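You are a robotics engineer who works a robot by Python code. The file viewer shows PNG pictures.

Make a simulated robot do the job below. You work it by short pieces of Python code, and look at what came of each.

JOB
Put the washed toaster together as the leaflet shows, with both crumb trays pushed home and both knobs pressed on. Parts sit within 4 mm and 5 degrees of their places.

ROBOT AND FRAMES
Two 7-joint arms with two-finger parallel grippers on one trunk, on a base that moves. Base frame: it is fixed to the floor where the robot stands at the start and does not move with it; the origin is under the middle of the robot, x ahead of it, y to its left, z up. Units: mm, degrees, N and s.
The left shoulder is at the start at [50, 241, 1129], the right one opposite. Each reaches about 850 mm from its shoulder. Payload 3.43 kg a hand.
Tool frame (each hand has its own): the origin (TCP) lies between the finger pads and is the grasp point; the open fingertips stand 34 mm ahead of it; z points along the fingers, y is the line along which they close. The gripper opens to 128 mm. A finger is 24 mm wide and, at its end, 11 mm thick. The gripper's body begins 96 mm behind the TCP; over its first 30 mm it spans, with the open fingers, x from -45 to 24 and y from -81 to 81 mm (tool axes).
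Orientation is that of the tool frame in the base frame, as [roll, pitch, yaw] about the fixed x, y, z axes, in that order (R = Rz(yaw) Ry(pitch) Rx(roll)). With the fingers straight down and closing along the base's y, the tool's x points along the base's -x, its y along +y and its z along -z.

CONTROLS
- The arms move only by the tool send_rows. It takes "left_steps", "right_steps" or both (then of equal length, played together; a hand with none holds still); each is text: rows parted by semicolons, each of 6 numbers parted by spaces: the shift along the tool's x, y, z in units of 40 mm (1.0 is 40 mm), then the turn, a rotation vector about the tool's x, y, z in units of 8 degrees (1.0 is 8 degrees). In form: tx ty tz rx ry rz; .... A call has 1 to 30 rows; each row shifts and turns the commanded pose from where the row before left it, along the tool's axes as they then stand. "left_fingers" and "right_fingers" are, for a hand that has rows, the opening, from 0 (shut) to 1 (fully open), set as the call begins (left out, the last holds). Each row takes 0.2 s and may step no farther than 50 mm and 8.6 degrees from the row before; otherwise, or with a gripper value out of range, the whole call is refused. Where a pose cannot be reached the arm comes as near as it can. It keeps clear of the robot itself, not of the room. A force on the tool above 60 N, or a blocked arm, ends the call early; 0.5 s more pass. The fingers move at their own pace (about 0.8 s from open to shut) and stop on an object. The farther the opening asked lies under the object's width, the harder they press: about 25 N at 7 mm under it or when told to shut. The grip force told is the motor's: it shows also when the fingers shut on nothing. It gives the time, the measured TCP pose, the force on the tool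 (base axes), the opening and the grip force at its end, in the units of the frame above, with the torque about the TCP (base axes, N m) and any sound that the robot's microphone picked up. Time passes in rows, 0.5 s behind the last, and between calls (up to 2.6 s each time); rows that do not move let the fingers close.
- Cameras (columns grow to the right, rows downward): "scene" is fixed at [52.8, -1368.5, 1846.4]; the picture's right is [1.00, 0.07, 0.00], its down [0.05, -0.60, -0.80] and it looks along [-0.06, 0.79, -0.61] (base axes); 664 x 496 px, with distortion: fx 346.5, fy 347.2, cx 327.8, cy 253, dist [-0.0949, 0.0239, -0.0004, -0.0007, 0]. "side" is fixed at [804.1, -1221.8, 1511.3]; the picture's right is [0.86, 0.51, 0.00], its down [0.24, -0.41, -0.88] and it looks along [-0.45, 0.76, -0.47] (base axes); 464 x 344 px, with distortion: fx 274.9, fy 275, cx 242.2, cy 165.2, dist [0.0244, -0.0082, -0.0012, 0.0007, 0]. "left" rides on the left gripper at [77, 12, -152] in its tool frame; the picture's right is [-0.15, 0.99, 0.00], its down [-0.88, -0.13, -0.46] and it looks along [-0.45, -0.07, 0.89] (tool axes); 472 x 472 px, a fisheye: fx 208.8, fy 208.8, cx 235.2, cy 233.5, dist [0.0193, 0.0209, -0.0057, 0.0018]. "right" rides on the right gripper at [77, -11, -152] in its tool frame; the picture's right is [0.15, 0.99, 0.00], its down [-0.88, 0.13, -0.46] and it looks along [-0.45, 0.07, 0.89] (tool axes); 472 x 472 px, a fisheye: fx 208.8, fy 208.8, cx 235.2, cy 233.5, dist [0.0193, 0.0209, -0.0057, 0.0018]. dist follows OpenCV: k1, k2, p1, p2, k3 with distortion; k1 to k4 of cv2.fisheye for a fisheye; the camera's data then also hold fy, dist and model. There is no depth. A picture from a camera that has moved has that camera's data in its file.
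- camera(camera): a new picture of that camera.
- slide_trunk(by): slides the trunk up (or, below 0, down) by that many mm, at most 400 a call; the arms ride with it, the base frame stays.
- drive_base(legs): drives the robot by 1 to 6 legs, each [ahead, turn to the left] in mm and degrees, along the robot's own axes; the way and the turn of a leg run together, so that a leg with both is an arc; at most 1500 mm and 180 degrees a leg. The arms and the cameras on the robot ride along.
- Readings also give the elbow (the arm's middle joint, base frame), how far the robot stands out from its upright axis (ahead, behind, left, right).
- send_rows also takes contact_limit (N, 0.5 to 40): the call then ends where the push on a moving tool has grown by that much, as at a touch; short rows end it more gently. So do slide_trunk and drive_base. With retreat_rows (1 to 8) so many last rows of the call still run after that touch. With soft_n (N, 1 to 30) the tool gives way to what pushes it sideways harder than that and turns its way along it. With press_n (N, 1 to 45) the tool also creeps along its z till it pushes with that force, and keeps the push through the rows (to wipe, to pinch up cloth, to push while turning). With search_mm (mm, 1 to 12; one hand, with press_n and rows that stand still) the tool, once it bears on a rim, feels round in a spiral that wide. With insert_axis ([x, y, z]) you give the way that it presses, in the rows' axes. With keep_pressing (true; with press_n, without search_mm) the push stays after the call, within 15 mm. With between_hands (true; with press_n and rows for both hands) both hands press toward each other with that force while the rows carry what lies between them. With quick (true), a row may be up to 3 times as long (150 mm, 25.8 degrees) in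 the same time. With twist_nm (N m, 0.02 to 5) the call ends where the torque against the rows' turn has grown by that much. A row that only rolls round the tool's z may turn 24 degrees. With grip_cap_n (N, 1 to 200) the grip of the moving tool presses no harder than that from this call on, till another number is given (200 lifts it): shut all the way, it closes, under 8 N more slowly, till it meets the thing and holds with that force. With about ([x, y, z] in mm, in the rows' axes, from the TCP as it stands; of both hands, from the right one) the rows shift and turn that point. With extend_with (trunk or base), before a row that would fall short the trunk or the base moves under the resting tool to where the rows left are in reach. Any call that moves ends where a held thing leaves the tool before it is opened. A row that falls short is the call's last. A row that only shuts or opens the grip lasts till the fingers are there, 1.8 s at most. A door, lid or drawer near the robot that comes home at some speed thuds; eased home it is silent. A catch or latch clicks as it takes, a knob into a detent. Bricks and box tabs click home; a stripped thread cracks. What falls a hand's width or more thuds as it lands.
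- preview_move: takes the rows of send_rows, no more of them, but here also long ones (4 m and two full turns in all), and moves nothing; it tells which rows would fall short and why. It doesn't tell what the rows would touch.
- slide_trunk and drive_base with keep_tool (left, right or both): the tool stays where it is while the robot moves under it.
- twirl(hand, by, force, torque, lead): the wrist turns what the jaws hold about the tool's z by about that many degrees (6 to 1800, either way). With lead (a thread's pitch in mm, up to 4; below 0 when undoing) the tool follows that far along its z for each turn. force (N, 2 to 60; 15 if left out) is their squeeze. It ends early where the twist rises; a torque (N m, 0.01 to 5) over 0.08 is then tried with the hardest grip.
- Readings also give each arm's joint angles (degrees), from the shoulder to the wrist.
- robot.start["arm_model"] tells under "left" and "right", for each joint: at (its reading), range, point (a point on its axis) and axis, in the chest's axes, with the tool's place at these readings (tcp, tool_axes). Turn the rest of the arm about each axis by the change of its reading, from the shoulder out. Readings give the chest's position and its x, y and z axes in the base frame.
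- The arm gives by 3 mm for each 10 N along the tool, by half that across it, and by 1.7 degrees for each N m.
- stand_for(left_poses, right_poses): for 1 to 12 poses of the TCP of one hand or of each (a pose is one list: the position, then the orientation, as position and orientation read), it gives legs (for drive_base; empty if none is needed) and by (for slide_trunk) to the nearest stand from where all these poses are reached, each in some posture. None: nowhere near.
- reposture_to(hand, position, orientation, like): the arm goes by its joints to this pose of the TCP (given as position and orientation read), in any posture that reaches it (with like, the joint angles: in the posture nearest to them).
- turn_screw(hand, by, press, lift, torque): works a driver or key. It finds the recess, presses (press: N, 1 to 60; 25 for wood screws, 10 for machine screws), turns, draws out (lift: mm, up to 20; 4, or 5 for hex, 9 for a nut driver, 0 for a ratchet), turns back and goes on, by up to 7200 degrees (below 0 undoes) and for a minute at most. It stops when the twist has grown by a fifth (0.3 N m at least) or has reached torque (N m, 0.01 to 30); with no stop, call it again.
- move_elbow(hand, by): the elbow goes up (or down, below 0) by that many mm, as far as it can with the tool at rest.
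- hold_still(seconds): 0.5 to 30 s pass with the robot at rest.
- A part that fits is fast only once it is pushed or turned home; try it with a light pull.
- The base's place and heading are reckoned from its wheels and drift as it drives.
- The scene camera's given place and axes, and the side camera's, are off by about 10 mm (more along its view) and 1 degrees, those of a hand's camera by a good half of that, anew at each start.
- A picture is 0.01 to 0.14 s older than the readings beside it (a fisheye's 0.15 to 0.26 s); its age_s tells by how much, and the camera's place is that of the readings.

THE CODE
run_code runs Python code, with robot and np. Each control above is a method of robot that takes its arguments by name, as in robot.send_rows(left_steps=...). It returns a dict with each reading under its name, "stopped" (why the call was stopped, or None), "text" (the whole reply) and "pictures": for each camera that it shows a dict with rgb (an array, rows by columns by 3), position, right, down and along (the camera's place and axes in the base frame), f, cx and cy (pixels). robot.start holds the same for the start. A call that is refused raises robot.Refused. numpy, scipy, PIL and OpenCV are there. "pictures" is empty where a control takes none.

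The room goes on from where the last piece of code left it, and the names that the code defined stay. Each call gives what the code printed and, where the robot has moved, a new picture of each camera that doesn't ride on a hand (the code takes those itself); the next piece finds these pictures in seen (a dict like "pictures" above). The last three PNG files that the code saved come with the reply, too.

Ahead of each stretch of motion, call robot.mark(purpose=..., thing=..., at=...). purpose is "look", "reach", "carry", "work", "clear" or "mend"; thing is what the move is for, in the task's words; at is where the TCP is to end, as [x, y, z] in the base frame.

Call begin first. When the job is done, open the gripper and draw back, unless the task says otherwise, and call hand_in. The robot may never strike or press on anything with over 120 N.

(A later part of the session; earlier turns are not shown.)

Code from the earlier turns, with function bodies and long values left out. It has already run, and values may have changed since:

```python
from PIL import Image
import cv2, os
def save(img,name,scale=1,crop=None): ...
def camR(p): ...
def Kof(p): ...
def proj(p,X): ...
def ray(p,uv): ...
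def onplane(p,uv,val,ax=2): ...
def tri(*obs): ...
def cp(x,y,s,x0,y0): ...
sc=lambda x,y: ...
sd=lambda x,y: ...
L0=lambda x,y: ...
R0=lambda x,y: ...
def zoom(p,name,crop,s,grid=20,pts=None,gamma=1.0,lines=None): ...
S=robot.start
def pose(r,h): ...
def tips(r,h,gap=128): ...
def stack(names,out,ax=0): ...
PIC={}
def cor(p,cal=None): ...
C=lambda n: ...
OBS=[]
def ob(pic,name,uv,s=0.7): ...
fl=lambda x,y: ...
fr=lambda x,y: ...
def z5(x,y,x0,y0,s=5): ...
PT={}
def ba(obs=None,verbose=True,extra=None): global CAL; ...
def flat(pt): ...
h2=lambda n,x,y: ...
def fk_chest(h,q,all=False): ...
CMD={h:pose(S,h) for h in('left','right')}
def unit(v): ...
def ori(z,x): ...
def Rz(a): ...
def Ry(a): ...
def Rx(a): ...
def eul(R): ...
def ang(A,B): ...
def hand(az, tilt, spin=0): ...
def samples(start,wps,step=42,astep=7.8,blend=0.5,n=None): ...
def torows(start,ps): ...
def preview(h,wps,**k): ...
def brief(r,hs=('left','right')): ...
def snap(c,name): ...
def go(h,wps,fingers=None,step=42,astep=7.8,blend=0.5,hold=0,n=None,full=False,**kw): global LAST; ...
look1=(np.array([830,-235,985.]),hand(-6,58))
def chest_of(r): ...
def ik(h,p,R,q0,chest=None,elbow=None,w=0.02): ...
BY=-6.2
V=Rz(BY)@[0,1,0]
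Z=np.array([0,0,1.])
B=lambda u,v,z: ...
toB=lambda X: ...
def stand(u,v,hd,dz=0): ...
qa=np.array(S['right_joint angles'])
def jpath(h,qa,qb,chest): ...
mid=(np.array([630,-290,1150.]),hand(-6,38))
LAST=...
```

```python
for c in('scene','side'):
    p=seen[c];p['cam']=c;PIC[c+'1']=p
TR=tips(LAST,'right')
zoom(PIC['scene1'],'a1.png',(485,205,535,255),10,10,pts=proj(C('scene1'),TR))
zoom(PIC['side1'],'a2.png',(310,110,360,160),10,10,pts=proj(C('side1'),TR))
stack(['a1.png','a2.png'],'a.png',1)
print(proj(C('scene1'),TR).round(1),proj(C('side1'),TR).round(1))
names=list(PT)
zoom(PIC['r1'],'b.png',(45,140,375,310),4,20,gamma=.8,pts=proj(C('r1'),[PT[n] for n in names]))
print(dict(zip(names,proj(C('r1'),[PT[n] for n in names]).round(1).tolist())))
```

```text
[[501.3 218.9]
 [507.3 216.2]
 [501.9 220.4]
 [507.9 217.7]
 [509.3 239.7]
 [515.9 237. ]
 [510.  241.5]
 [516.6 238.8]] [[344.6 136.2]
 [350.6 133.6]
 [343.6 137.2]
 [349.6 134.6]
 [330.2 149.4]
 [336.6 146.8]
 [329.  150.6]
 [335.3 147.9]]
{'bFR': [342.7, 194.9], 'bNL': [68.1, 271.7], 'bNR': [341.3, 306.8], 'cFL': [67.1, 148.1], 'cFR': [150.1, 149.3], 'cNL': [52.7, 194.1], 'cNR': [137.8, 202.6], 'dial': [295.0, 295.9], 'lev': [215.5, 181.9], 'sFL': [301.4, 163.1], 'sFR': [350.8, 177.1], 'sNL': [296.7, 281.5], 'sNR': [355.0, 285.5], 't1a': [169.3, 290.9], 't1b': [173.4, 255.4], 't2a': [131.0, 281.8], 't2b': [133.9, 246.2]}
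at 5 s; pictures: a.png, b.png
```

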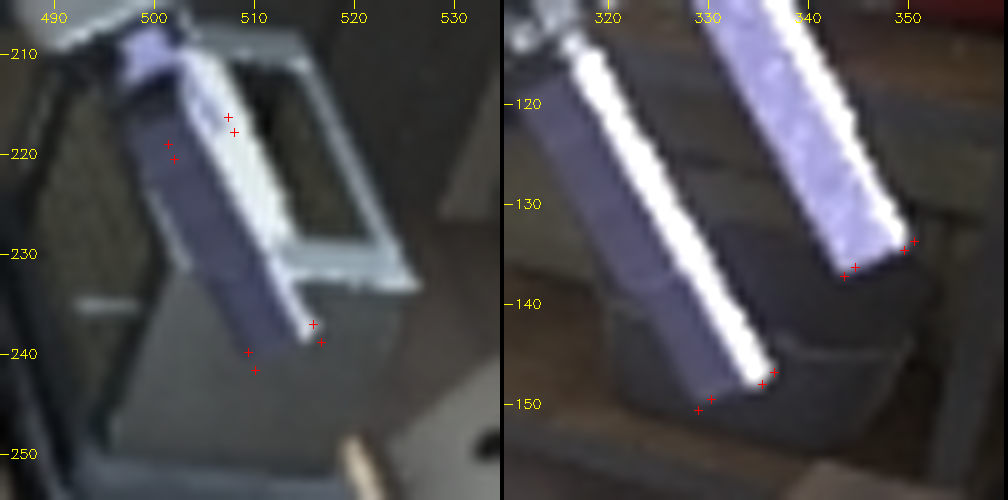

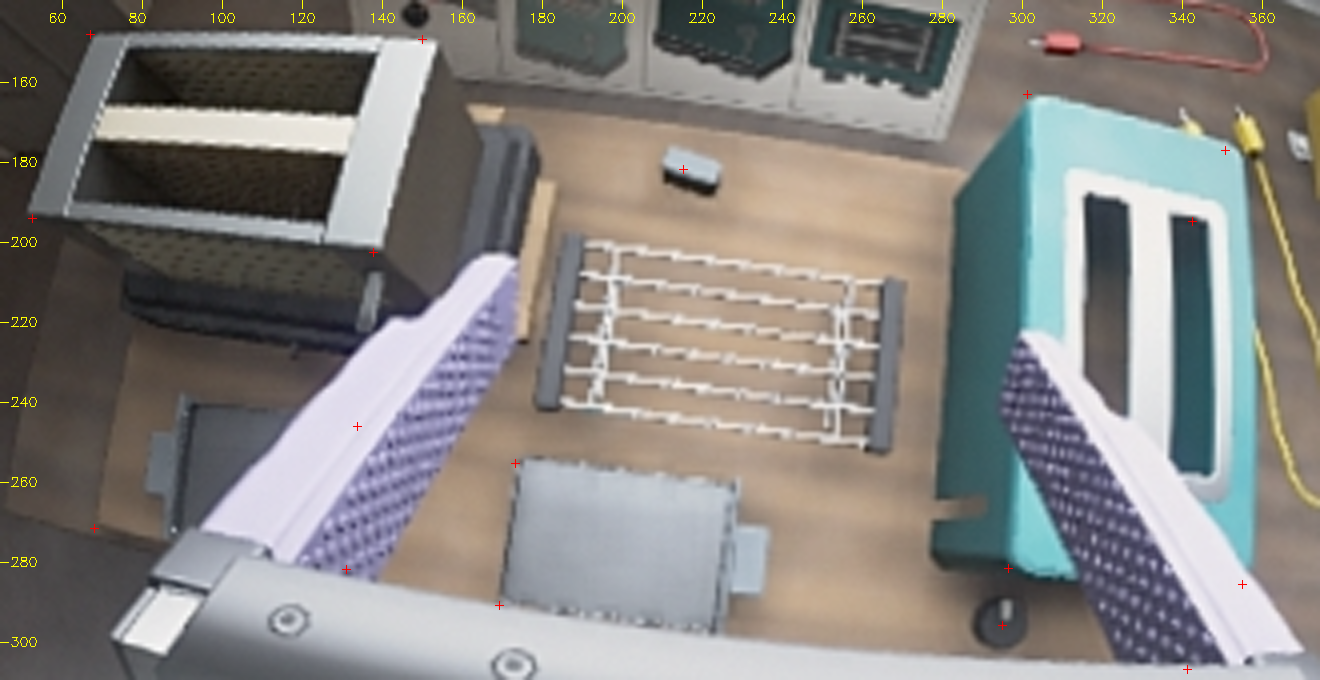

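```python
zb=lambda x,y:cp(x,y,6,45,140); zc=lambda x,y:cp(x,y,6,170,155); za=lambda x,y:cp(x,y,7,120,40)
OBS=[o for o in OBS if not(o[0]=='side0' and isinstance(o[1],str) and o[1]=='bNL')]
for n,uv in [('cFL',zb(143,52)),('cFR',zb(656,61)),('cNR',zb(572,368)),('cNL',zb(42,317)),('bNL',zb(146,785)),('t1b',zb(782,686)),('t1a',zb(750,905)),('lev',zc(288,155)),('dial',zc(752,845))]: ob('r1',n,uv)
ob('r1','sFL',zc(800,58),1.5);ob('r1','sFR',zc(1110,135),1.5);ob('r1','sNL',zc(765,760),1.5)
p1,R1=pose(LAST,'right');f1=lambda x,y:p1+R1@np.array([x,y,34.])
ob('scene1',f1(12,70),(515.5,238.3));ob('side1',f1(12,70),(336,147.3));ob('side1',f1(12,-66),(350,134.3));ob('side1',f1(-12,-64),(343.8,137))
ob('r1',f1(12,64),(299.3,222.5));ob('r1',f1(12,-64),(174,204.5));ob('r1',f1(-12,64),(294.5,242),1)
ob('r1','lTL',za(30,52));ob('scene0','lTL',z5(737,137,430,180))
ob('r1','lTR',za(1360,187));ob('scene0','lTR',z5(948,445,430,180))
ob('r1','lBR',za(1128,945));ob('side0','lBR',z5(665,637,250,130))
ob('r1','stem',zb(548,492));ob('scene0','stem',(492.2,235))
ob('r1','rkFL',zc(108,262));ob('scene0','rkFL',cp(590,600,9,445,195),1);ob('right0','rkFL',z5(680,560,130,190),1)
ob('r1','rkNL',zc(70,520));ob('scene0','rkNL',cp(390,578,9,445,195),1);ob('right0','rkNL',z5(730,442,130,190),1);ob('left0','rkNL',z5(650,402,60,190),1)
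ob('r1','rkFR',zc(592,328));ob('right0','rkFR',z5(407,505,130,190),1)
ob('r1','rkNR',zc(567,585));ob('right0','rkNR',z5(440,382,130,190),1)
ba(extra=flat)
print({n:toB(PT[n]).round().tolist() for n in PT})
```

```text
scene [ -6.56   1.64 -18.29  -1.77   0.07   0.46]
side [ 0.83 -2.49  0.8  -0.52 -0.2  -0.04]
left [ 2.75 -0.46  3.2  -0.37 -0.38 -0.3 ]
right [-1.04 -4.44 -8.97  0.34  0.14 -0.14]
bFR [ 820.  -638.3  836. ]
bNL [584.1 125.4 835.8]
bNR [ 504.8 -606.3  836. ]
cFL [ 834.8   48.4 1010. ]
cFR [ 813.4 -153.3 1009.3]
cNL [ 738.4   68.5 1001.2]
cNR [ 712.9 -143.6 1009.8]
dial [ 546.9 -460.8  854.1]
lBR [ 867.3 -444.4  827.5]
lTL [1062.2  -44.7 1083.8]
lTR [1011.6 -459.3 1084.5]
lev [ 820.9 -271.8  862.4]
rkFL [ 761.5 -207.1  894. ]
rkFR [ 743.8 -387.9  888.6]
rkNL [ 665.7 -198.1  888.7]
rkNR [ 647.1 -377.1  885. ]
sFL [ 825.8 -449.4  965.6]
sFR [ 810.5 -581.6  964.8]
sNL [ 585.3 -420.6  964.3]
sNR [ 569.3 -553.3  965.7]
stem [ 686.9 -124.6  970.7]
t1a [ 558.2 -167.7  845.5]
t1b [ 641.6 -176.9  848.4]
t2a [574.5 -72.2 844.2]
t2b [659.5 -76.4 847.6]
left0 [('*', [-0.2, 0.3]), ('*', [0.2, -0.5]), ('*', [0.1, 0.1]), ('*', [0.2, -0.2]), ('bNR', [-0.0, 0.3]), ('bNL', [0.1, 0.2]), ('sNR', [-0.2, 0.3]), ('dial', [-0.1, -0.5]), ('t1a', [-0.0, 0.4]), ('t1b', [-0.3, -0.1]), ('t2a', [0.1, 0.0]), ('t2b', [-0.1, -0.6]), ('rkNL', [0.1, 0.7])]
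r1 [('cFL', [-0.0, -0.2]), ('cFR', [-0.1, -0.3]), ('cNR', [-0.0, 0.1]), ('cNL', [0.2, 0.1]), ('bNL', [0.2, 0.2]), ('t1b', [-0.4, 0.3]), ('t1a', [0.2, -0.2]), ('lev', [-0.0, 0.3]), ('dial', [0.3, -0.0]), ('sFL', [0.0, -0.7]), ('sFR', [-0.3, 0.2]), ('sNL', [-0.1, -0.0]), ('*', [0.8, -1.1]), ('*', [1.0, -0.6]), ('*', [-0.5, -0.5]), ('lTL', [-0.1, -0.2]), ('lTR', [0.0, -0.2]), ('lBR', [0.0, 0.1]), ('stem', [-0.1, 0.2]), ('rkFL', [0.0, -0.0]), ('rkNL', [-0.1, 0.3]), ('rkFR', [-0.1, 0.0]), ('rkNR', [-0.1, 0.0])]
right0 [('*', [-0.5, 0.4]), ('*', [-1.5, 2.6]), ('*', [-0.5, 0.5]), ('*', [-0.6, 0.5]), ('bNR', [0.2, -0.5]), ('bNL', [0.0, 0.3]), ('sNL', [-0.5, -0.3]), ('dial', [0.4, 0.1]), ('t1a', [0.4, 0.0]), ('t1b', [-0.2, -0.1]), ('rkFL', [0.0, -0.1]), ('rkNL', [-0.1, 0.4]), ('rkFR', [-0.2, 0.1]), ('rkNR', [-0.2, 0.1])]
scene0 [('*', [-0.2, -0.0]), ('*', [-0.4, 0.1]), ('*', [-0.7, -0.2]), ('bNR', [0.2, -0.1]), ('bFR', [-0.1, 0.1]), ('bNL', [-1.1, -1.7]), ('sNL', [-0.6, -0.2]), ('sNR', [-0.4, -0.5]), ('sFR', [0.5, 0.2]), ('sFL', [-0.4, 0.5]), ('cNL', [-0.5, 0.1]), ('cFL', [-0.5, 0.3]), ('cFR', [0.1, -0.2]), ('cNR', [0.6, -0.5]), ('lev', [0.5, 0.0]), ('dial', [0.3, 0.0]), ('t1a', [-0.5, -0.2]), ('t1b', [0.4, -0.1]), ('t2a', [0.3, 0.1]), ('t2b', [0.6, -0.0]), ('lTL', [-0.2, 0.4]), ('lTR', [-0.1, 0.2]), ('stem', [0.6, 0.2]), ('rkFL', [-0.1, -0.1]), ('rkNL', [-0.2, 1.2])]
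scene1 [('*', [0.4, -0.5])]
side0 [('*', [-0.4, -0.3]), ('*', [0.2, -0.4]), ('*', [0.2, 0.1]), ('*', [0.2, 0.1]), ('bNR', [0.0, 0.2]), ('bFR', [0.1, -0.1]), ('sNL', [1.0, -0.2]), ('sNR', [0.0, 0.6]), ('sFR', [-0.2, -0.3]), ('sFL', [-0.2, -0.2]), ('cNL', [1.1, -0.8]), ('cFL', [-0.3, 0.1]), ('cFR', [-1.1, 0.7]), ('cNR', [0.0, 0.4]), ('lev', [0.4, -0.2]), ('t1a', [-0.5, 0.3]), ('t1b', [0.5, 0.2]), ('t2a', [-0.4, -0.0]), ('t2b', [0.2, -0.3]), ('lBR', [0.1, -0.0])]
side1 [('*', [-0.0, -0.1]), ('*', [-0.3, -0.0]), ('*', [-0.3, 0.1])]
{'bFR': [318.0, 1.0, 836.0], 'bNL': [1.0, 735.0, 836.0], 'bNR': [1.0, -1.0, 836.0], 'cFL': [258.0, 685.0, 1010.0], 'cFR': [259.0, 483.0, 1009.0], 'cNL': [160.0, 695.0, 1001.0], 'cNR': [158.0, 481.0, 1010.0], 'dial': [27.0, 148.0, 854.0], 'lev': [279.0, 365.0, 862.0], 'sFL': [303.0, 189.0, 966.0], 'sFR': [302.0, 56.0, 965.0], 'sNL': [61.0, 192.0, 964.0], 'sNR': [59.0, 58.0, 966.0], 't1a': [7.0, 441.0, 846.0], 't1b': [91.0, 440.0, 848.0], 't2a': [13.0, 537.0, 844.0], 't2b': [98.0, 542.0, 848.0], 'lBR': [344.0, 199.0, 827.0], 'lTL': [494.0, 617.0, 1084.0], 'lTR': [489.0, 200.0, 1085.0], 'rkFL': [213.0, 423.0, 894.0], 'rkFR': [215.0, 242.0, 889.0], 'rkNL': [117.0, 422.0, 889.0], 'rkNR': [118.0, 242.0, 885.0], 'stem': [130.0, 497.0, 971.0]}
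at 5 s; pictures: none, as the robot has not moved
```

```python
keys=[('look',B(300,365,938),hand(BY,54)),('shell pick',B(181,124,985),hand(BY,0)),('shell over',B(208,587,1180),hand(BY+90,0)),('shell down',B(208,587,1030),hand(BY+90,0)),
('tray2 pick',B(54,675,872),hand(BY-90,15)),('tray2 start',B(-20,640,885),hand(BY,15)),
('tray1 pick',B(49,305,872),hand(BY+90,15)),('tray1 start',B(-20,530,885),hand(BY,15)),
('lev pick',B(279,365,875),hand(BY,20)),('lev on',B(90,497,985),hand(BY,45)),('dial pick',B(27,148,872),hand(BY,-28)),('dial on',B(70,587,878),hand(BY,62)),
('rack pick',B(166,332,905),hand(BY,0)),('rack on',B(208,587,1120),hand(BY,0))]
pl=[np.r_[p,eul(R)].round(1).tolist() for n,p,R in keys]
for sel in (pl[1:13],pl[1:4],[pl[5],pl[7],pl[11]]):
    r=robot.stand_for(right_poses=sel); print(r['text'])
for st in (stand(-345,571,6.2,0),stand(-345,571,6.2,100),stand(-345,587,15,0),stand(-345,587,15,60)):
    q=np.array(LAST['right_joint angles']);print()
    for n,p,R in keys:
        q0=q.copy();q0[2]=-85
        q,e,el=ik('right',p,R,q0,st); print(n,q,e,toB(el).round())
```

```text
legs: [[0.0, -18.4], [237.2, 0.0], [0.0, 33.4]]
by: 100.0
legs: [[225.0, 0.0], [0.0, 30.0]]
by: 100.0
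legs: [[0.0, -90.0], [-75.0, 0.0], [0.0, 90.0]]
by: 0.0

look [  83.   56.  -91.  110. -148.   64.   76.] 0.0 [ -54.  114. 1105.]
shell pick [ 90.  67. -73.  76. -94. 107.  14.] 0.0 [-104.   74. 1136.]
shell over [121. -11. -99.  16. -67. 115. -54.] 0.3 [ -20.  443. 1282.]
shell down [107.   7. -94.  57. -75.  98. -34.] 0.0 [  27.  351. 1220.]
tray2 pick [  91.   -7.  -96.   81.  -90.   98. -172.] 26.8 [  28.  429. 1133.]
tray2 start [ 159.  -23. -143.  124. -164.  -12. -147.] 50.2 [-170.  480. 1387.]
tray1 pick [ 170.  -23. -147.  144. -164.   -3. -172.] 347.3 [-218.  474. 1404.]
tray1 start [ 164.  -23. -147.  137. -164.   -5. -150.] 13.1 [-192.  477. 1396.]
lev pick [ 110.   26. -147.  109. -164.   46. -172.] 261.8 [  14.  239. 1211.]
lev on [ 170.  -23. -147.  144. -140.   30. -172.] 34.7 [-218.  474. 1404.]
dial pick [ 170.  -23. -147.  144. -164.  -33. -157.] 346.1 [-218.  474. 1404.]
dial on [ 127.  -23. -146.  135. -142.   78. -172.] 59.0 [ -49.  493. 1284.]
rack pick [ 158.  -23. -147.  144. -127.   27. -172.] 253.6 [-164.  480. 1384.]
rack on [ 111.   -7. -147.    3. -164. -115. -147.] 179.0 [  16.  416. 1222.]

look [  70.   52.  -92.  104. -163.   57.   84.] 0.0 [ -53.  125. 1158.]
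shell pick [ 75.  69. -70.  78. -96.  94.  14.] 0.0 [-114.   69. 1202.]
shell over [105.   4. -77.  50. -88. 110. -35.] 0.0 [  28.  369. 1313.]
shell down [ 92.  10. -86.  63. -90.  95. -30.] 0.0 [  41.  338. 1241.]
tray2 pick [ 100.  -21. -131.   67.  -61.   69.  172.] 0.1 [  -3.  493. 1266.]
tray2 start [ 107.   -9. -125.  112. -102.   58.  129.] 0.0 [  17.  431. 1306.]
tray1 pick [  85.   77. -110.  116.  -91.   58.  -47.] 0.0 [-150.   50. 1215.]
tray1 start [  50.   27.  -80.  130. -139.  107.   98.] 0.0 [ -37.  239. 1048.]
lev pick [  62.   41.  -70.   82. -125.   73.   46.] 0.0 [ -31.  172. 1119.]
lev on [  59.   34.  -81.  137. -160.  109.   91.] 0.0 [ -21.  207. 1096.]
dial pick [ 50.  70. -66.  86. -92. 102.  21.] 0.0 [-140.   63. 1159.]
dial on [  77.   -1. -131.  113. -164.  107.  138.] 0.0 [  25.  389. 1145.]
rack pick [  62.   51.  -67.   94. -107.   92.   46.] 0.0 [ -56.  130. 1137.]
rack on [ 95.   6. -72.  58. -95. 108.  58.] 0.0 [  39.  356. 1264.]

look [  85.   73.  -95.  118. -149.   62.   79.] 0.0 [ -53.  115. 1119.]
shell pick [ 93.  84. -76.  81. -92. 106.  12.] 0.0 [-105.   84. 1137.]
shell over [120.  14. -89.  49. -72. 115. -36.] 0.0 [  35.  379. 1284.]
shell down [106.  25. -91.  74. -78. 100. -25.] 0.0 [  64.  330. 1210.]
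tray2 pick [  88.    6.  -94.   88.  -90.  101. -172.] 3.7 [  68.  436. 1120.]
tray2 start [ 162.  -23. -147.  130. -164.  -10. -142.] 33.2 [-168.  521. 1392.]
tray1 pick [ 170.  -23. -147.  144. -164.  -12. -172.] 354.6 [-205.  511. 1404.]
tray1 start [ 170.  -23. -147.  144. -164.   -6. -142.] 26.9 [-204.  511. 1404.]
lev pick [ 114.   19. -147.  133. -140.   84. -172.] 277.9 [  56.  352. 1238.]
lev on [ 164.  -23. -147.  144. -124.   38. -172.] 76.5 [-177.  518. 1395.]
dial pick [  86.   15. -147.  144. -114.   97. -172.] 381.0 [  73.  379. 1091.]
dial on [ 123.  -23. -146.  138. -131.   86. -172.] 27.7 [ -31.  557. 1268.]
rack pick [ 128.   -1. -147.  144. -118.   68. -172.] 279.5 [   8.  449. 1307.]
rack on [ 170.   -6. -147.  134. -133.   17. -172.] 252.9 [-178.  427. 1430.]

look [  77.   71.  -97.  115. -159.   58.   86.] 0.0 [ -46.  122. 1160.]
shell pick [ 83.  86. -77.  83. -91.  96.  12.] 0.0 [-115.   80. 1190.]
shell over [109.  20. -78.  62. -82. 114. -29.] 0.0 [  60.  358. 1290.]
shell down [ 96.  27. -86.  78. -86.  98. -23.] 0.0 [  72.  323. 1224.]
tray2 pick [ 117.  -15. -142.   85.  -45.   58.  172.] 0.0 [   3.  526. 1310.]
tray2 start [ 121.   -3. -130.  124.  -96.   51.  137.] 0.0 [  20.  468. 1338.]
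tray1 pick [  92.   98. -110.  124.  -89.   65.  -51.] 0.0 [-176.   62. 1182.]
tray1 start [  59.   38.  -82.  142. -128.  107.  111.] 0.0 [  25.  253. 1061.]
lev pick [  66.   61.  -74.   95. -118.   72.   51.] 0.0 [ -16.  156. 1125.]
lev on [  68.   44.  -79.  144. -146.  115.  100.] 15.0 [  32.  232. 1105.]
dial pick [ 66.  90. -86.  94. -82.  97.  18.] 0.0 [-135.   73. 1183.]
dial on [  83.    7. -131.  126. -157.  115.  146.] 0.1 [  66.  426. 1139.]
rack pick [ 69.  70. -74. 105. -97.  88.  48.] 0.0 [ -48.  121. 1152.]
rack on [101.  23. -77.  71. -86. 110.  65.] 0.0 [  69.  341. 1252.]
at 5 s; pictures: scene, side
```

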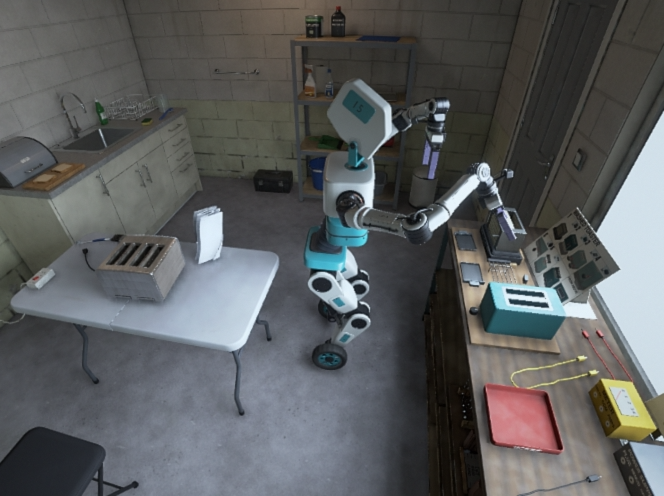

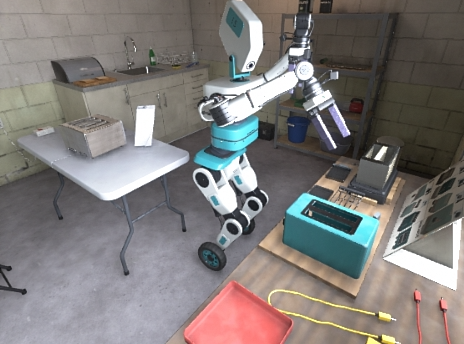

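```python
robot.mark(purpose='reach',thing='toaster shell',at=[850,-290,1150])
r=robot.drive_base(legs=[[222,0]]); LAST=r; print(r['text'])
CMD={h:pose(r,h) for h in CMD}
snap('right','r2');snap('left','l2');snap('scene','scene2');snap('side','side2')
zoom(PIC['r2'],'a.png',(0,0,472,330),3,20,gamma=.8,pts=proj(C('r2'),list(PT.values())))
zoom(PIC['l2'],'b.png',(0,60,472,330),3,20,gamma=.8,pts=proj(C('l2'),list(PT.values())))
```

```text
t: 7.3
left_position: [593.2, -9.5, 1244.9]
left_orientation: [-180.0, 0.0, -179.8]
left_contact_force: [0.0, 1.4, 0.1]
left_wrist_torque: [0.0, -0.03, 0.0]
left_finger_gap: 128.0
left_finger_force: 0.0
left_joint angles: [133.0, 3.3, -82.7, 64.0, 127.6, -114.7, 72.1]
left_elbow: [493.7, 237.6, 1346.1]
right_position: [850.9, -287.5, 1150.1]
right_orientation: [-179.9, -38.3, -6.1]
right_contact_force: [-0.7, 0.0, 0.6]
right_wrist_torque: [0.02, 0.03, -0.03]
right_finger_gap: 128.0
right_finger_force: 0.1
right_joint angles: [108.9, 44.5, -80.3, 83.4, -106.0, 87.0, 43.4]
right_elbow: [492.6, -443.3, 1208.9]
trunk travel left (down, up): [-302.0, 99.0]
robot x, y, heading: [218.9, -0.3, 0.3]
stands out: [667.0, 280.0, 304.0, 511.0]
chest position: [220.4, 0.0, 1132.0]
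chest axes: [[1.0, 0.0028, 0.0002], [-0.0028, 1.0, 0.0], [-0.0002, 0.0, 1.0]]
at 7 s; pictures: scene, side, a.png, b.png
```

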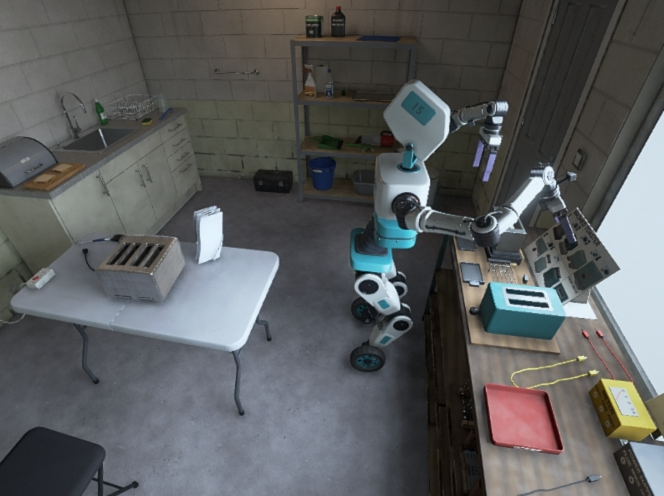

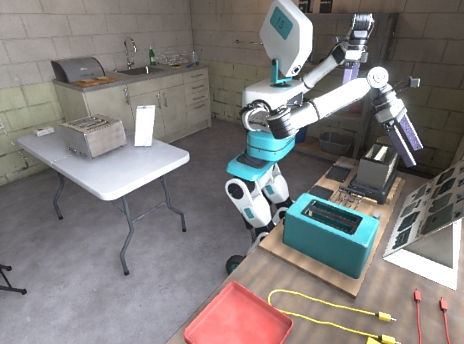

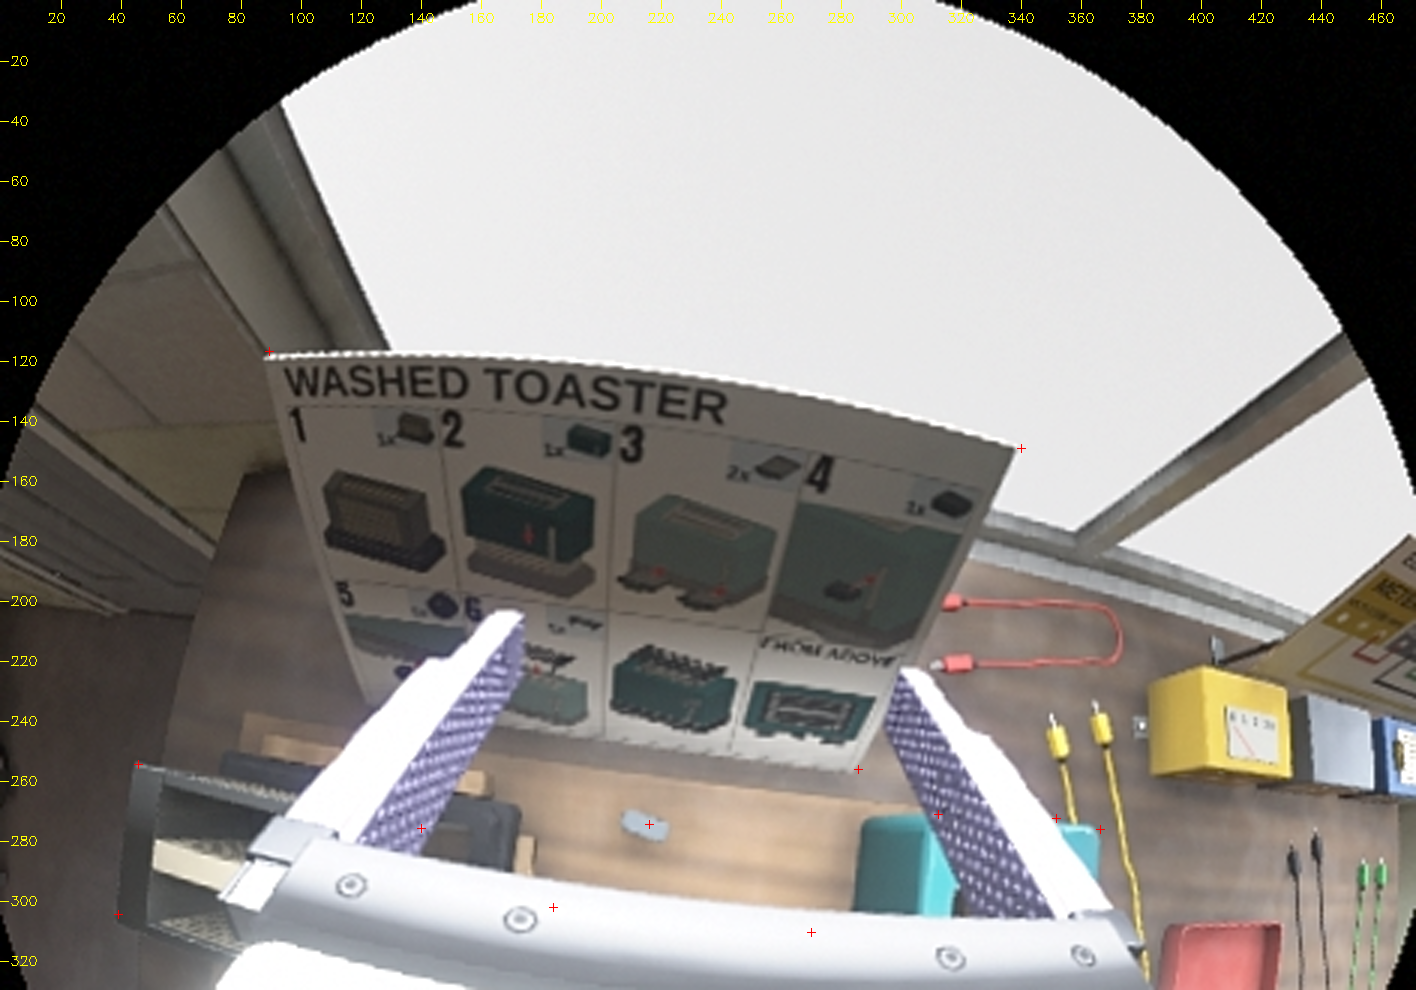

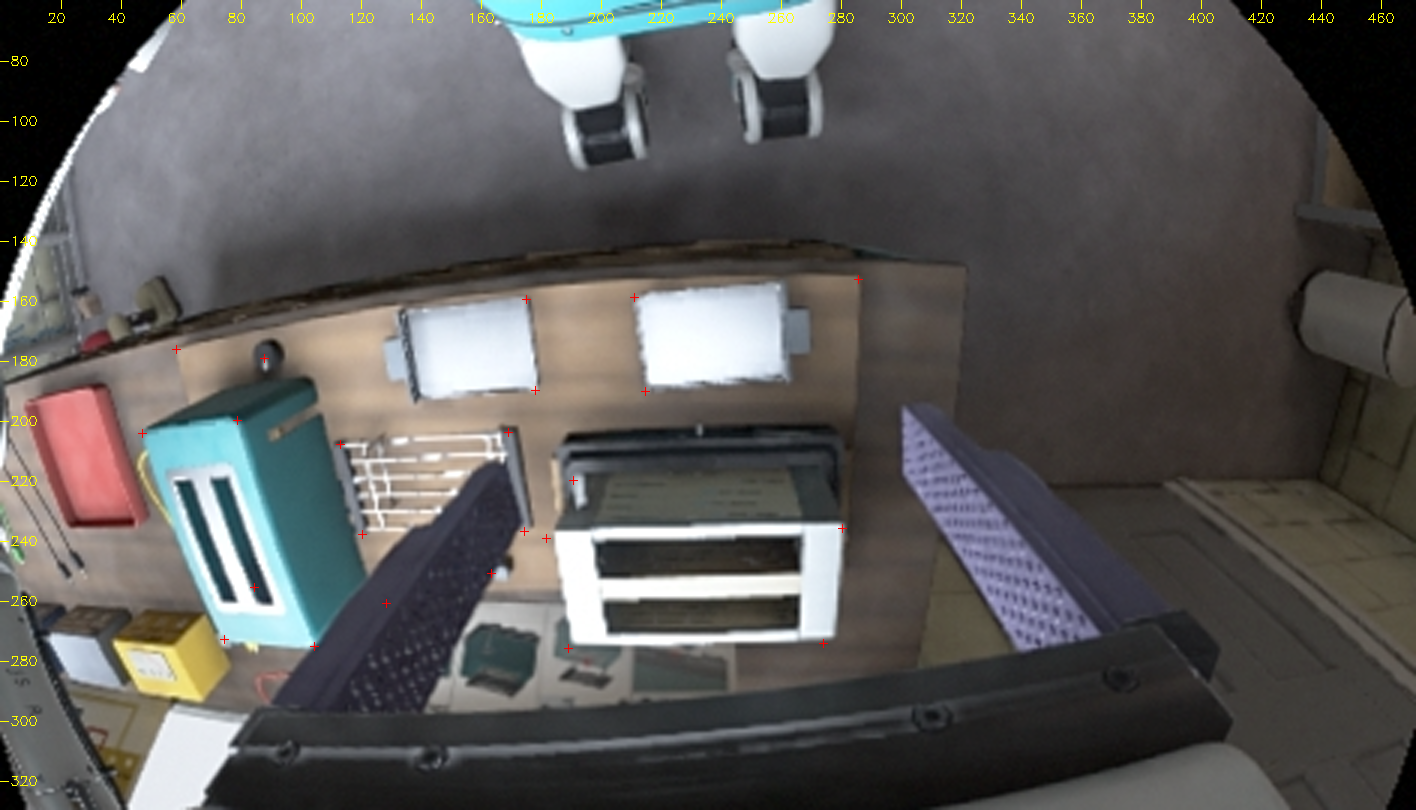

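```python
def rows2(wl,wr,step=42,astep=7.8):
    n=max(len(samples(CMD['left'],wl,step,astep)),len(samples(CMD['right'],wr,step,astep)))
    a=samples(CMD['left'],wl,step,astep,n=n);b=samples(CMD['right'],wr,step,astep,n=n)
    return a,b
def preview2(wl,wr,**k):
    a,b=rows2(wl,wr,**k)
    print(len(a),robot.preview_move(left_steps=torows(CMD['left'],a),right_steps=torows(CMD['right'],b))['text'])
def go2(wl,wr,lf=None,rf=None,step=42,astep=7.8,**kw):
    global LAST
    a,b=rows2(wl,wr,step,astep)
    if lf is not None: kw['left_fingers']=lf
    if rf is not None: kw['right_fingers']=rf
    r=robot.send_rows(left_steps=torows(CMD['left'],a),right_steps=torows(CMD['right'],b),**kw);LAST=r
    if r['stopped']:
        for h in CMD: CMD[h]=pose(r,h)
    else: CMD['left']=a[-1];CMD['right']=b[-1]
    brief(r);return r
look=(B(298,368,945),hand(BY,54))
lh=(B(40,745,975),hand(BY-41,36,180))
wl=[(B(25,700,1130),hand(BY-25,15,180)),lh]
preview2(wl,[look])
print(ik('left',*lh,np.array(LAST['left_joint angles'])))
print(toB(lh[0]+lh[1]@[77,12,-152]),toB(look[0]+look[1]@[77,-11,-152]))
```

```text
9 every row is in reach
(array([104.,  64., -97., 137.,  81., -57.,  30.]), 0.0, array([ 418.,  512., 1166.]))
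[ -66.5696916   853.53977548 1052.71111872] [ 220.28888128  379.         1096.63766692]
at 7 s; pictures: scene, side
```

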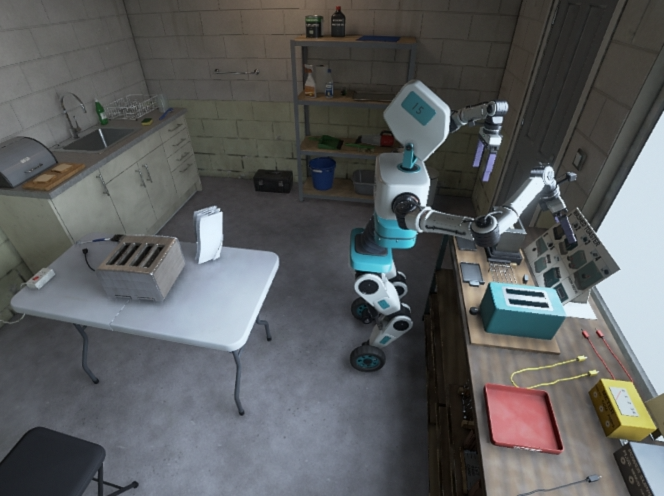

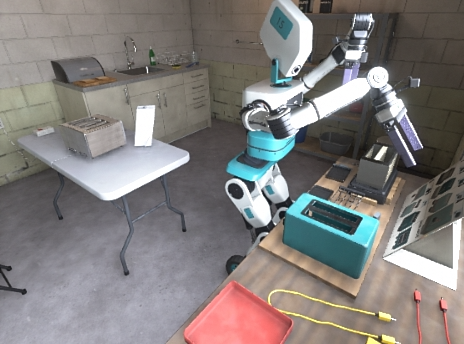

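```python
robot.mark(purpose='look',thing='leaflet',at=look[0].round().tolist())
r=go2(wl,[look])
snap('right','r3');snap('left','l3');snap('scene','scene3');snap('side','side3')
zoom(PIC['r3'],'a.png',(0,0,472,330),3,20,gamma=.7)
zoom(PIC['l3'],'b.png',(0,60,472,330),3,20,gamma=.8)
```

```text
t 9.6 stopped: None []
left [624.3, 130.9, 976.0] [179.8, 36.0, 132.2] F [-0.1, 0.9, -0.5] T [0.01, 0.01, 0.02] gap 128.0 0.1 q [96.8, 64.1, -89.1, 136.6, 80.4, -60.5, 29.0] elbow [421.8, 511.6, 1152.4]
   off cmd [ 0.1 -0.4  1. ] 0.51
right [840.0, -270.3, 946.4] [-179.7, -53.5, -6.6] F [-0.3, -0.5, 0.5] T [-0.01, -0.03, -0.04] gap 128.0 0.0 q [83.5, 55.4, -90.6, 109.9, -146.9, 64.3, 75.7] elbow [462.5, -483.1, 1108.7]
   off cmd [-0.   1.   1.4] 0.55
at 10 s; pictures: scene, side, a.png, b.png
```

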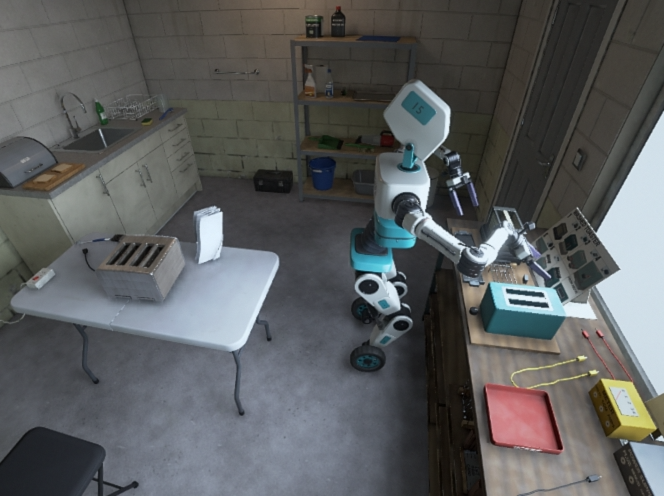

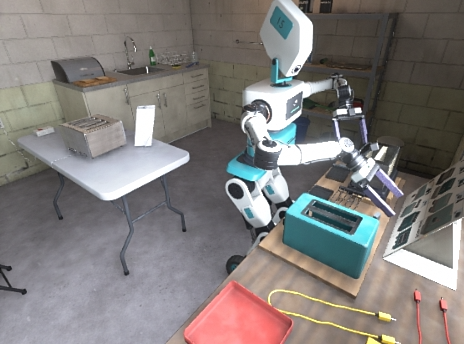

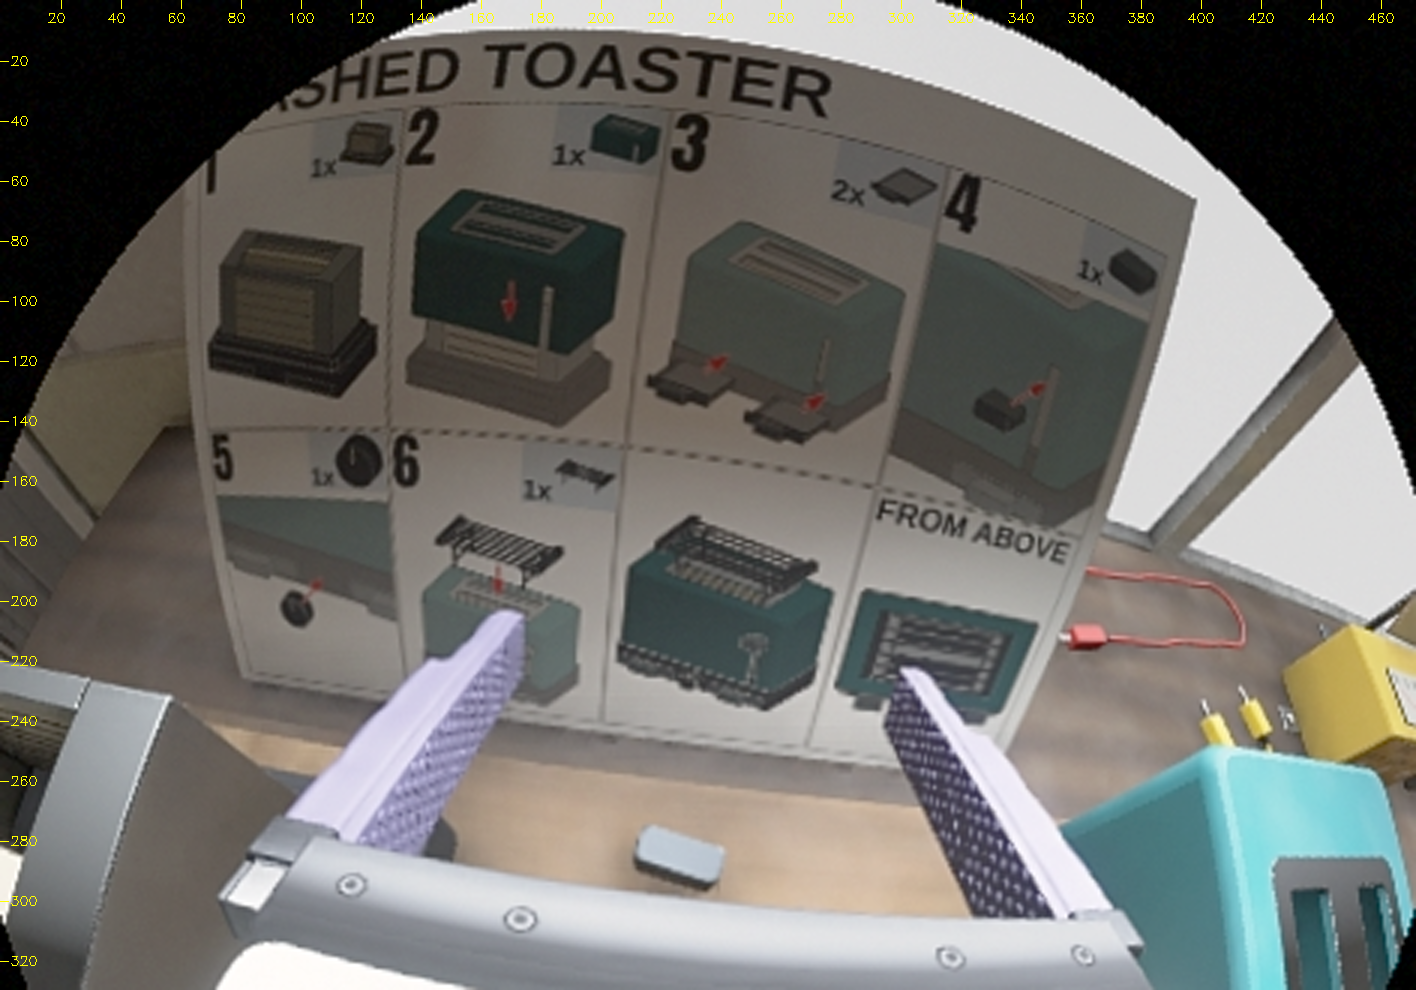

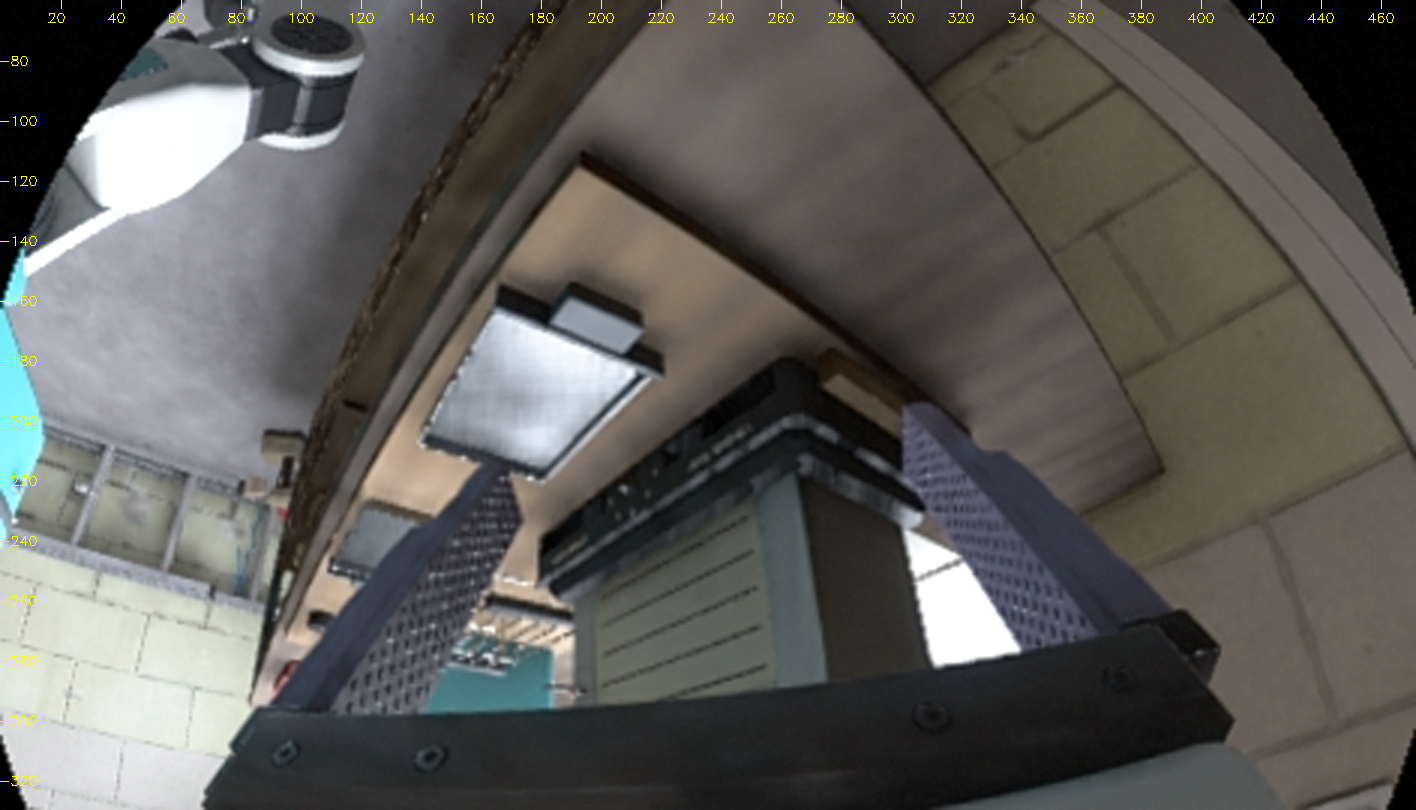

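```python
def snapn(c,name,n=6):
    ims=[]
    for i in range(n):
        p=robot.camera(camera=c)['pictures'][c]; ims.append(p['rgb'].astype(float))
    p['cam']=c;p['state']=LAST;p['rgbf']=np.mean(ims,0);p['rgb']=p['rgbf'].round().astype(np.uint8);PIC[name]=p
    return np.std(ims,0).mean()
print(snapn('right','r3',8),snapn('left','l3',8))
def rect(p,name,o,ex,ey,xr,yr,s,gamma=1,gain=1,grid=20,pts=None,lines=None):
    # picture of the plane o+x*ex+y*ey ; x to the right, y upward
    xs=np.arange(xr[0],xr[1],np.sign(xr[1]-xr[0])/s);ys=np.arange(yr[1],yr[0],-np.sign(yr[1]-yr[0])/s)
    X,Y=np.meshgrid(xs,ys);W=np.array(o)+X[...,None]*np.array(ex)+Y[...,None]*np.array(ey)
    uv=proj(p,W.reshape(-1,3)).reshape(X.shape+(2,)).astype(np.float32)
    a=cv2.remap(p.get('rgbf',p['rgb']).astype(np.float32),uv[...,0],uv[...,1],cv2.INTER_CUBIC)
    a=np.ascontiguousarray((255*np.clip(a*gain/255,0,1)**gamma).astype(np.uint8))
    T=lambda x,y:(int(round(abs(x-xr[0])*s)),int(round(abs(yr[1]-y)*s)))
    if grid:
        for x in range(int(np.ceil(min(xr)/grid)*grid),int(max(xr)),grid):
            i,_=T(x,yr[1]);cv2.line(a,(i,0),(i,8),(255,255,0),1);cv2.putText(a,str(x),(i-14,22),0,.45,(255,255,0),1)
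        for y in range(int(np.ceil(min(yr)/grid)*grid),int(max(yr)),grid):
            _,j=T(xr[0],y);cv2.line(a,(0,j),(8,j),(255,255,0),1);cv2.putText(a,str(y),(10,j+4),0,.45,(255,255,0),1)
    for x,y in (pts if pts is not None else []): cv2.drawMarker(a,T(x,y),(255,0,0),cv2.MARKER_CROSS,9,1)
    for l in (lines or []): cv2.polylines(a,[np.array([T(*k) for k in l],np.int32)],False,(255,0,0),1,cv2.LINE_AA)
    if name: Image.fromarray(a).save(name)
    return a
ey=unit(B(491,200,1084)-B(344,200,827))
rect(C('r3'),'a.png',B(344,617,827),-V,ey,(0,420),(135,275),3.4,gamma=.8,gain=2.2,grid=0)
rect(C('r3'),'b.png',B(344,617,827),-V,ey,(0,420),(0,140),3.4,gamma=.8,gain=1.5,grid=0)
rect(C('l3'),'c.png',B(138,0,0),V,Z,(730,440),(820,1000),4.8,gamma=.6,gain=1.6)
```

```text
2.7578186539560297 3.7283641036880413
at 10 s; pictures: a.png, b.png, c.png
```

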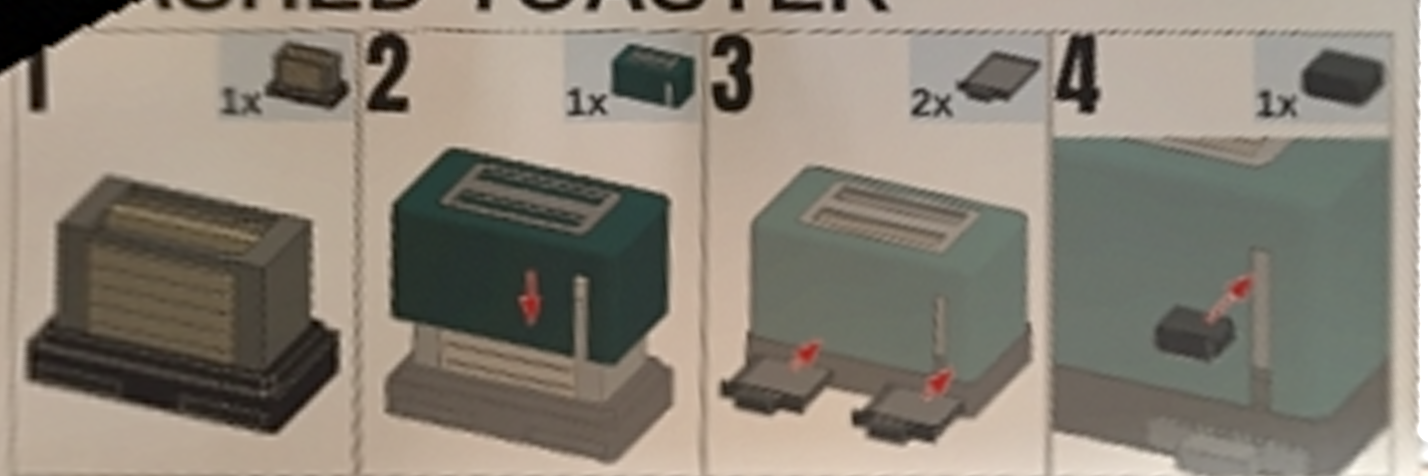

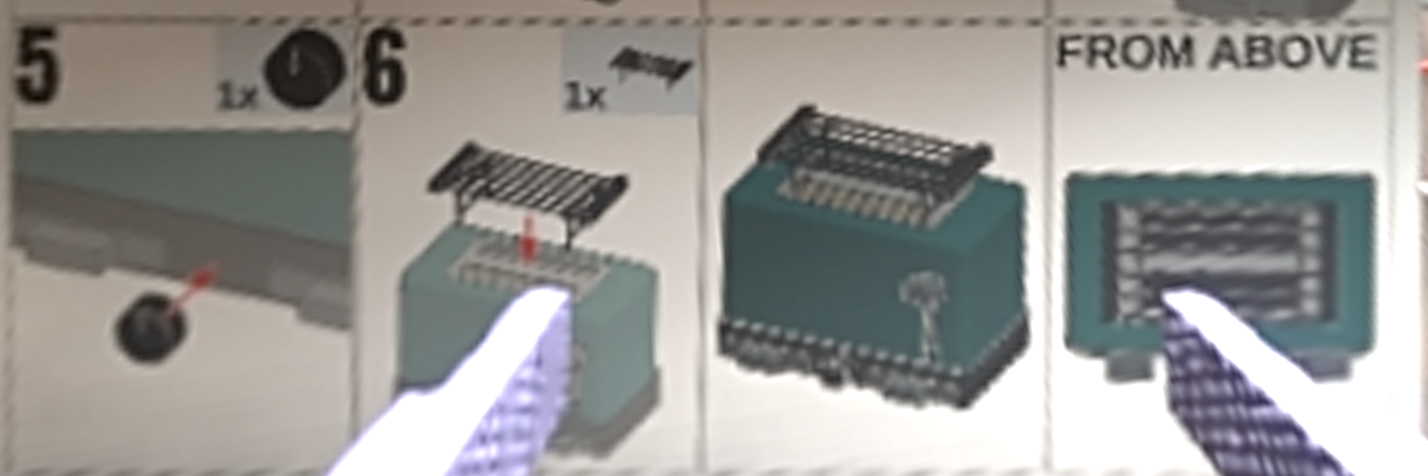

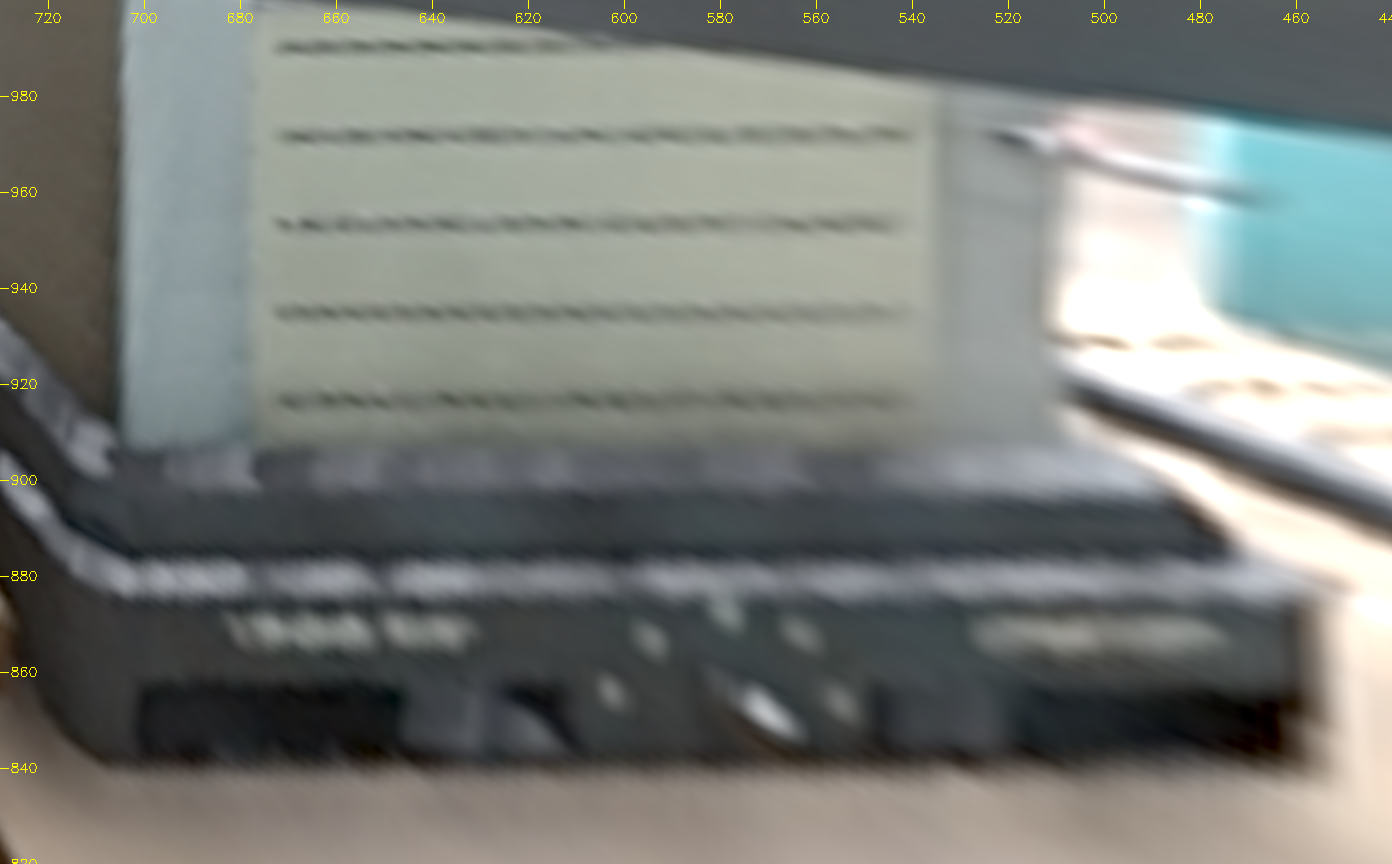

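```python
zoom(PIC['l2'],'a.png',(175,192,295,282),11,10,gamma=.8)
zoom(PIC['l2'],'b.png',(40,165,135,285),10,10,gamma=.8)
zoom(PIC['r1'],'c.png',(45,140,185,235),10,10,gamma=.8)
```

```text
at 10 s; pictures: a.png, b.png, c.png
```

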